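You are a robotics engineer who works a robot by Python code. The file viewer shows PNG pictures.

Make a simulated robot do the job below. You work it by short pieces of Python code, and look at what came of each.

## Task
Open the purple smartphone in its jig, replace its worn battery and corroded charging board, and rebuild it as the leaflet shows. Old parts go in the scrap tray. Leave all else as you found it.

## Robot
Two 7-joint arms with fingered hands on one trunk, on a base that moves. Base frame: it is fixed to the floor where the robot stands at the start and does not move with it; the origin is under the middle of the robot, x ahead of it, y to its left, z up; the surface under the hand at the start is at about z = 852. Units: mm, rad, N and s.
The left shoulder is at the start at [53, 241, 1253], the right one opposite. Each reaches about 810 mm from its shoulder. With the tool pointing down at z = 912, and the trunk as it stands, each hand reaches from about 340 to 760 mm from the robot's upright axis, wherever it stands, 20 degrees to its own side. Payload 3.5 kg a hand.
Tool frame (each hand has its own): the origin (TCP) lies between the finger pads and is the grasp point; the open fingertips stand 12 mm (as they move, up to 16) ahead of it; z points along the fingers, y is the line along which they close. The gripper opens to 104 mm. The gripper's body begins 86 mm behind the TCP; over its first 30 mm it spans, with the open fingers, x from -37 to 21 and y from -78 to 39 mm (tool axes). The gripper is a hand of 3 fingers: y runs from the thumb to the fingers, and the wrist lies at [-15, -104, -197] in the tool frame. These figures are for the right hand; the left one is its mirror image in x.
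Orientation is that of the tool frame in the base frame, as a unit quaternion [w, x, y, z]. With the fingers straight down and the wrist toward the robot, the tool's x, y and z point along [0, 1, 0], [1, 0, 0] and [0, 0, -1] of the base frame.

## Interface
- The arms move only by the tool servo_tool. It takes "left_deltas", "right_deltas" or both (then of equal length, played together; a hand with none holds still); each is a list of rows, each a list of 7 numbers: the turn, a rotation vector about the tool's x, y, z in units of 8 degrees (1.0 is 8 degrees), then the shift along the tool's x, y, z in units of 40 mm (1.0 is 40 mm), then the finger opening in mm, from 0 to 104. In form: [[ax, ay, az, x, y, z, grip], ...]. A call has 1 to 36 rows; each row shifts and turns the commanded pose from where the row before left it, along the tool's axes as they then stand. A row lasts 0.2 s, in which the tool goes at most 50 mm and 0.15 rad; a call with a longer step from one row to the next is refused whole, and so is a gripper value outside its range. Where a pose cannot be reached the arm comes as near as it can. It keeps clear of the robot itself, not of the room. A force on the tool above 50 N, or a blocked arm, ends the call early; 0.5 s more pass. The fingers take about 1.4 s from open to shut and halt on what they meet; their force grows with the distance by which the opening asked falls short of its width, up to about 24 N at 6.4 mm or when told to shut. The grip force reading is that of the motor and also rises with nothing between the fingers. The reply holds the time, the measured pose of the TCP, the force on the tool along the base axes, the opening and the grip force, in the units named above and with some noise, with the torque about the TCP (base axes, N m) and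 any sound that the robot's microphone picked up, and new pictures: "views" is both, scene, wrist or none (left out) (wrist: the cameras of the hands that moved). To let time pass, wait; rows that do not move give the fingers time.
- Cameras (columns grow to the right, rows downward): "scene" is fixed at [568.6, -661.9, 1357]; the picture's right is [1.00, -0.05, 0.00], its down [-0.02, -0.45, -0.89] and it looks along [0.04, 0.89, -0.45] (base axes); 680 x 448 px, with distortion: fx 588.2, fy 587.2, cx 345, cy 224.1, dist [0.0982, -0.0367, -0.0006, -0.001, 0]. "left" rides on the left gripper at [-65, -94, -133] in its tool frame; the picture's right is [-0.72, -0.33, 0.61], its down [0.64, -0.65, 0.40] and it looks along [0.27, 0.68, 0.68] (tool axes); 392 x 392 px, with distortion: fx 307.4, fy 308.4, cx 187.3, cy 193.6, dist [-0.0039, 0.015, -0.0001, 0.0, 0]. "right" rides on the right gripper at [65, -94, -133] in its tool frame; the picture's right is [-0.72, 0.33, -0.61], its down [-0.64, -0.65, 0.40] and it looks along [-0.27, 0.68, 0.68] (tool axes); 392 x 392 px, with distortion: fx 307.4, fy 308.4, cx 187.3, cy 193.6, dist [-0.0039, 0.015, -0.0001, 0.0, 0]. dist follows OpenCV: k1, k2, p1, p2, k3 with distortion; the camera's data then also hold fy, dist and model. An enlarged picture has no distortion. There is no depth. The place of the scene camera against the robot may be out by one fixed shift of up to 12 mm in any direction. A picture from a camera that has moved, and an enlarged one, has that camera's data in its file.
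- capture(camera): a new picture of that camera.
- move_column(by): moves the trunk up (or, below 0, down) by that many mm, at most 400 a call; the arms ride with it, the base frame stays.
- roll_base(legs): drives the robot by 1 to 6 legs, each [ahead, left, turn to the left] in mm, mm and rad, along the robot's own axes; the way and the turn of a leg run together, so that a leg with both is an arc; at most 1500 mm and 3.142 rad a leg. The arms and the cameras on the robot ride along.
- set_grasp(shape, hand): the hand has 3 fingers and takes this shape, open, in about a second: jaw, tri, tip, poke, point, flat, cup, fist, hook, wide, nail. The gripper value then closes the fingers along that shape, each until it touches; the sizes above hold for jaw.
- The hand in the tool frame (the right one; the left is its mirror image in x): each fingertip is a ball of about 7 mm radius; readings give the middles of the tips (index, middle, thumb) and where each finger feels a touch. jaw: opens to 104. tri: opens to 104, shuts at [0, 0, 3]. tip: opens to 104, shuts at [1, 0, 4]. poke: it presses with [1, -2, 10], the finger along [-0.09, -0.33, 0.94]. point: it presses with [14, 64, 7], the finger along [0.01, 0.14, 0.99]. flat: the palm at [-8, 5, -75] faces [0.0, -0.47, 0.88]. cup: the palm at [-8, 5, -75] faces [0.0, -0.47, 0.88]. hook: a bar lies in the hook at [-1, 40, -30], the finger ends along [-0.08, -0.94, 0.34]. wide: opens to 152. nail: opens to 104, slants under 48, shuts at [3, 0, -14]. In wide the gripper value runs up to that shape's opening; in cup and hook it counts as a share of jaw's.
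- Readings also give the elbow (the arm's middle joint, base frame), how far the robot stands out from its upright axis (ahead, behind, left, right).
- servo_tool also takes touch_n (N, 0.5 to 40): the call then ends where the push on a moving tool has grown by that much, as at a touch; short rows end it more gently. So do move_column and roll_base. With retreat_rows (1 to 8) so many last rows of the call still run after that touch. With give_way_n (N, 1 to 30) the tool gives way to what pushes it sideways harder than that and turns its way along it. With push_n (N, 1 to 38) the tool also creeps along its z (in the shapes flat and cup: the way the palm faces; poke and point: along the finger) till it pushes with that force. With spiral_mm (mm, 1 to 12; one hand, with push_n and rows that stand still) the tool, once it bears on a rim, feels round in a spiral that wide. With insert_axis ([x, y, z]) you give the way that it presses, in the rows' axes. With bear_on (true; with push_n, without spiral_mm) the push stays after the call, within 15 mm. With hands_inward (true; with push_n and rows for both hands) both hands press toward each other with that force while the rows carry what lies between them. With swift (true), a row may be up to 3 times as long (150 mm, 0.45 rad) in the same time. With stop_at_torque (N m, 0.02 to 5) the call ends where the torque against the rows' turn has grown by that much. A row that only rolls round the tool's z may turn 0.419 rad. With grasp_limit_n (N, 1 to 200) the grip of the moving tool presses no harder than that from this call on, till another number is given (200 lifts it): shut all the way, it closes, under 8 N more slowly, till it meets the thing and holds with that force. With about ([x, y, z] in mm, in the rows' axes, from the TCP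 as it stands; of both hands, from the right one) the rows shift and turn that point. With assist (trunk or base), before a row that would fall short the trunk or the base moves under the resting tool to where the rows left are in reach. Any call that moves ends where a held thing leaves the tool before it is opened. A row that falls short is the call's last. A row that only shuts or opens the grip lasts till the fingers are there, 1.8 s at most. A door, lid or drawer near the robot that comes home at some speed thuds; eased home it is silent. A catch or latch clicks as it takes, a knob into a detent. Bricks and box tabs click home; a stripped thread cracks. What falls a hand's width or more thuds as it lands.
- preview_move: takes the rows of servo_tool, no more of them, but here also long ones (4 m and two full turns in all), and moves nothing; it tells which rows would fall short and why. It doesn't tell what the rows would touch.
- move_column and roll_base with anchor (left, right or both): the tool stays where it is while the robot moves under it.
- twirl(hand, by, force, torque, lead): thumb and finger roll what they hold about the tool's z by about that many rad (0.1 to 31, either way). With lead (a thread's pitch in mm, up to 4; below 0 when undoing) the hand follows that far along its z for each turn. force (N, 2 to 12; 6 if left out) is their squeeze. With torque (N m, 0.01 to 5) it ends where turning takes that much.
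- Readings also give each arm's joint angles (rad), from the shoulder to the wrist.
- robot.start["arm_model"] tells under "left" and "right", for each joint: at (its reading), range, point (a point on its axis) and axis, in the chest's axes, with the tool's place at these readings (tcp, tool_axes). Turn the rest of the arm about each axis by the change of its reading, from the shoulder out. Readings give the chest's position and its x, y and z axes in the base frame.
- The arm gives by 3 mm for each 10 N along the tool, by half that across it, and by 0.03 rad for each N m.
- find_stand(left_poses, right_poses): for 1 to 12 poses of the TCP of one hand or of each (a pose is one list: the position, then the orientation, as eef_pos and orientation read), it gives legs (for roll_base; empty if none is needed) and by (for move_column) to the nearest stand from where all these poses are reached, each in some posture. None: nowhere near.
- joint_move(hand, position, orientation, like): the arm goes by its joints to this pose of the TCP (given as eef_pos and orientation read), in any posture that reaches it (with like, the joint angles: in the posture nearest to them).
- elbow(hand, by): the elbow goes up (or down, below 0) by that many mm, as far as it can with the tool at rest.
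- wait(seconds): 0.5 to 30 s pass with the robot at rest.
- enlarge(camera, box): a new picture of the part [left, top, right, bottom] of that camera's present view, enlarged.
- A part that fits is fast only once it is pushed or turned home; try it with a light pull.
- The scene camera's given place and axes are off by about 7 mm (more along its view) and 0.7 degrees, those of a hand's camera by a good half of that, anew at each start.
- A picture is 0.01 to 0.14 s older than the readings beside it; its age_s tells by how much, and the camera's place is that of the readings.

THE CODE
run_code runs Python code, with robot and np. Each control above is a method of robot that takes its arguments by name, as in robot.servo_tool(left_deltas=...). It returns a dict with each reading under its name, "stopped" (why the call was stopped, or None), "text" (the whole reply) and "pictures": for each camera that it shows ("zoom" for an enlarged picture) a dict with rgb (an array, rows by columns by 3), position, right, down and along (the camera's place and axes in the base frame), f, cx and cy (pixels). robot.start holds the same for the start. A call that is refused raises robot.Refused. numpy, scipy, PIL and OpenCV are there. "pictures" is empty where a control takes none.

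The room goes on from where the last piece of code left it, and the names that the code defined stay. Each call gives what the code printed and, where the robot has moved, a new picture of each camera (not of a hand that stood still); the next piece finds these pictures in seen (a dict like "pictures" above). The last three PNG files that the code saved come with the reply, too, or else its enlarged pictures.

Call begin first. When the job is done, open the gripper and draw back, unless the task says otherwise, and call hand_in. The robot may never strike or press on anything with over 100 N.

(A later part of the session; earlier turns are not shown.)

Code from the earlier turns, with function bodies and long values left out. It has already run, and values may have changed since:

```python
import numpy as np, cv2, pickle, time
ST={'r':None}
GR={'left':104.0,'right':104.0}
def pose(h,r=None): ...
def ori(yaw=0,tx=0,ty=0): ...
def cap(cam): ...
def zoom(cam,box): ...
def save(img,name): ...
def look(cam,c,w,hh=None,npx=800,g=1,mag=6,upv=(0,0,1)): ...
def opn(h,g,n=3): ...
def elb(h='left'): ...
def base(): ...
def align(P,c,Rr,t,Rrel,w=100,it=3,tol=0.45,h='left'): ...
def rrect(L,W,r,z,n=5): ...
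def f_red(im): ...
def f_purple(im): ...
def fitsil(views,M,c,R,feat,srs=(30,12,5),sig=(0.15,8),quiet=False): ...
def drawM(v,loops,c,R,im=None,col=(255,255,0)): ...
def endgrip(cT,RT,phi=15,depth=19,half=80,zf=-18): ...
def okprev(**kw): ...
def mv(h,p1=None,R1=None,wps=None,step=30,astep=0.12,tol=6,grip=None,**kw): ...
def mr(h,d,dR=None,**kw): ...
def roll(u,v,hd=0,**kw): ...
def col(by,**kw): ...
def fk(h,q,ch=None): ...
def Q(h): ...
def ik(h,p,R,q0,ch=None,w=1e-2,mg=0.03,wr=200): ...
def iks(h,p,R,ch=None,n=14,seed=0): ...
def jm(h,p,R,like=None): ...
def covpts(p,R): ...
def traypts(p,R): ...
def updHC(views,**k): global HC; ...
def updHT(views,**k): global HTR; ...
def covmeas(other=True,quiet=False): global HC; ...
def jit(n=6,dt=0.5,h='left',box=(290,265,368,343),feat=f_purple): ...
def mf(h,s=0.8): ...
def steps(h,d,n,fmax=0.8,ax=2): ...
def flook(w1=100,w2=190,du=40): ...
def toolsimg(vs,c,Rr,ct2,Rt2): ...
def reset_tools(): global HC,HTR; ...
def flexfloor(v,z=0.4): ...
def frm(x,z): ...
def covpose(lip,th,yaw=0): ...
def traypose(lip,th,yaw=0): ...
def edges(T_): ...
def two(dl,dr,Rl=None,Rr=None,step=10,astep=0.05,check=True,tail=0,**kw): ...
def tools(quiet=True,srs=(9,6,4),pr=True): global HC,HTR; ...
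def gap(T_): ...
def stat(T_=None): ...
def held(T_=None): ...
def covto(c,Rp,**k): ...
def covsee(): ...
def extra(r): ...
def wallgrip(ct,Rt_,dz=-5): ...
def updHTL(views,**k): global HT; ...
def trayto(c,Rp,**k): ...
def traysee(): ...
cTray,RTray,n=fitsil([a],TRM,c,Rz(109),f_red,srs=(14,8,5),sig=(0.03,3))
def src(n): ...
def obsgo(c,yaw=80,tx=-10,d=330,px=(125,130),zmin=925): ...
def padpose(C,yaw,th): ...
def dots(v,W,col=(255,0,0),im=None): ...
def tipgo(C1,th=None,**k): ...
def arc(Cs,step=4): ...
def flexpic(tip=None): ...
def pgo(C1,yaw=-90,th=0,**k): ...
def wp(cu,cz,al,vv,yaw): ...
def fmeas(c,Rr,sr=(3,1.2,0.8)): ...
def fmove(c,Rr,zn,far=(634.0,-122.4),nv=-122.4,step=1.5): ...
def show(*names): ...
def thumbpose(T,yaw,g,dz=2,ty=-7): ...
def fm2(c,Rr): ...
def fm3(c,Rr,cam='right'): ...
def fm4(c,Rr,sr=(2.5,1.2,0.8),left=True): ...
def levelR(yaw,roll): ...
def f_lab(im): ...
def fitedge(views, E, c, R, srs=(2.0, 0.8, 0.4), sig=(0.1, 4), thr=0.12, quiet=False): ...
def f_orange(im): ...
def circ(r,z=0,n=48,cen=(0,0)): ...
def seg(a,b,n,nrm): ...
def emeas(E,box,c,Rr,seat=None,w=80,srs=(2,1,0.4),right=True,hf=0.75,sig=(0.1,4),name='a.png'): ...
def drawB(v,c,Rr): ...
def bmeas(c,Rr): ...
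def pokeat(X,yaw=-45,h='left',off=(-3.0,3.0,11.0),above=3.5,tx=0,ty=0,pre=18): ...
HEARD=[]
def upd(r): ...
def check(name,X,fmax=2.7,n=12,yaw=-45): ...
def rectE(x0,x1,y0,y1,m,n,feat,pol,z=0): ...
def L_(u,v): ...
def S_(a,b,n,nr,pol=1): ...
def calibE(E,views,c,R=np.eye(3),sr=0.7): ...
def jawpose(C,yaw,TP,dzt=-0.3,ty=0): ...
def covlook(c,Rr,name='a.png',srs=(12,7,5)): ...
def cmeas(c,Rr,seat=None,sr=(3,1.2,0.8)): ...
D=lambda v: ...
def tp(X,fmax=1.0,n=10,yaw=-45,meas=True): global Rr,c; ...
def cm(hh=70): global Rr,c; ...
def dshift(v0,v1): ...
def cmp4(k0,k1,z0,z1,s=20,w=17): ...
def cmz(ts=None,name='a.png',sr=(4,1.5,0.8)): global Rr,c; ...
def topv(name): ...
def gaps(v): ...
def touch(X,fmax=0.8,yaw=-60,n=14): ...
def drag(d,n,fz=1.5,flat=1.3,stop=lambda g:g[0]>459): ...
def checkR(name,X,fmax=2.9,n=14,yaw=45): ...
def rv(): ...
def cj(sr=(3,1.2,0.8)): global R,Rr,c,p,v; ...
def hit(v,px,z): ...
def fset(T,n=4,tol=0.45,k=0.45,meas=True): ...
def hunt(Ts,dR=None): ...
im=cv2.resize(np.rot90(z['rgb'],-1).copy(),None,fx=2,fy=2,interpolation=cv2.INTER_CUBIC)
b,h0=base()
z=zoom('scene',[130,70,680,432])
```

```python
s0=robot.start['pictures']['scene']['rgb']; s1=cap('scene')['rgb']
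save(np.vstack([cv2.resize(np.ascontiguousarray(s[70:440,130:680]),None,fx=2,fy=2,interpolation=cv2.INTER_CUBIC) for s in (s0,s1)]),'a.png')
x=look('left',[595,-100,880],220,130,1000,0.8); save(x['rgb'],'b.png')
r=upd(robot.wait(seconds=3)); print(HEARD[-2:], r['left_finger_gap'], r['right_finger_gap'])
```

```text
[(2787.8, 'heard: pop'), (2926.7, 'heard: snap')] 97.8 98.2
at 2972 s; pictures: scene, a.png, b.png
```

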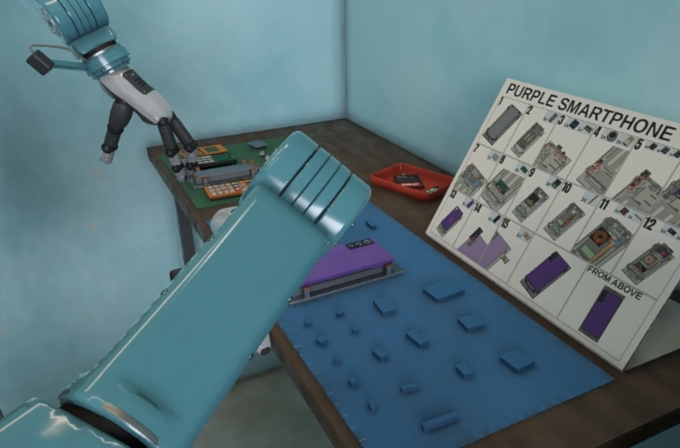

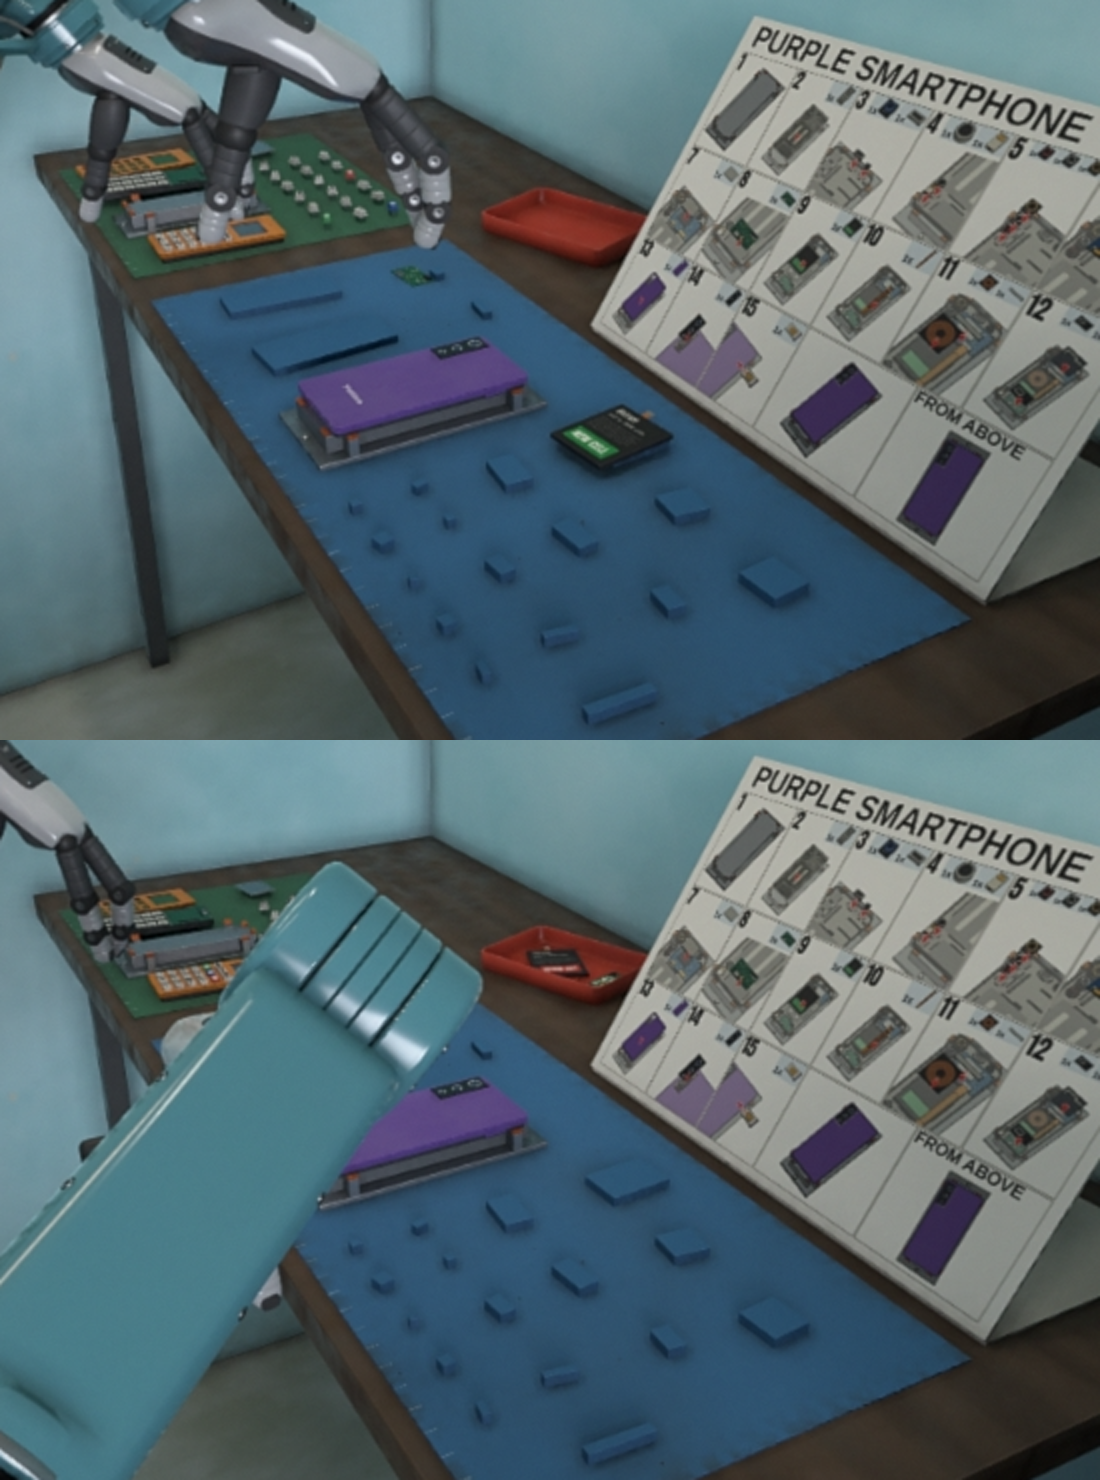

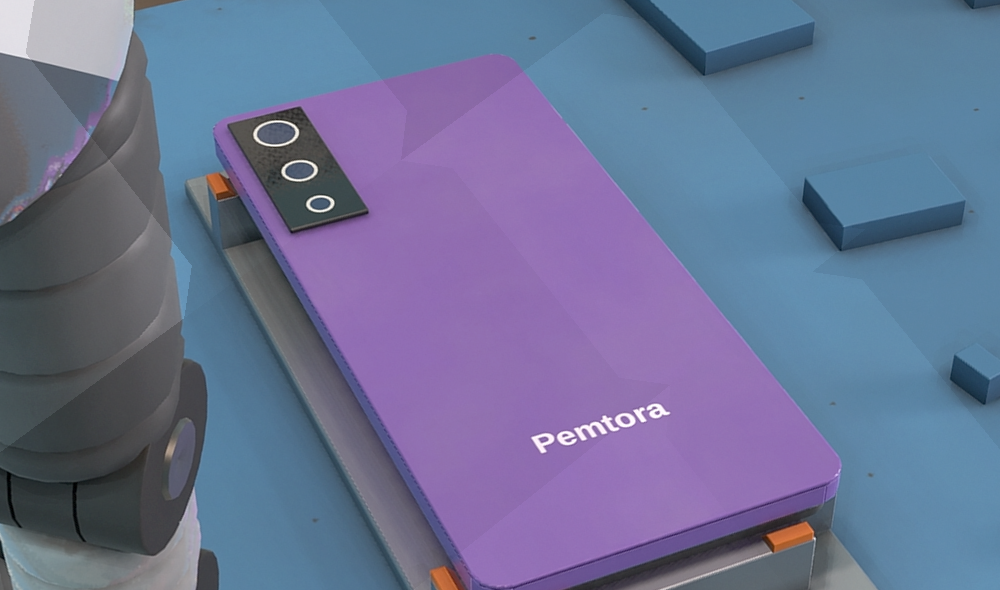

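Request:
hand_in()

```text
Handed in.
```

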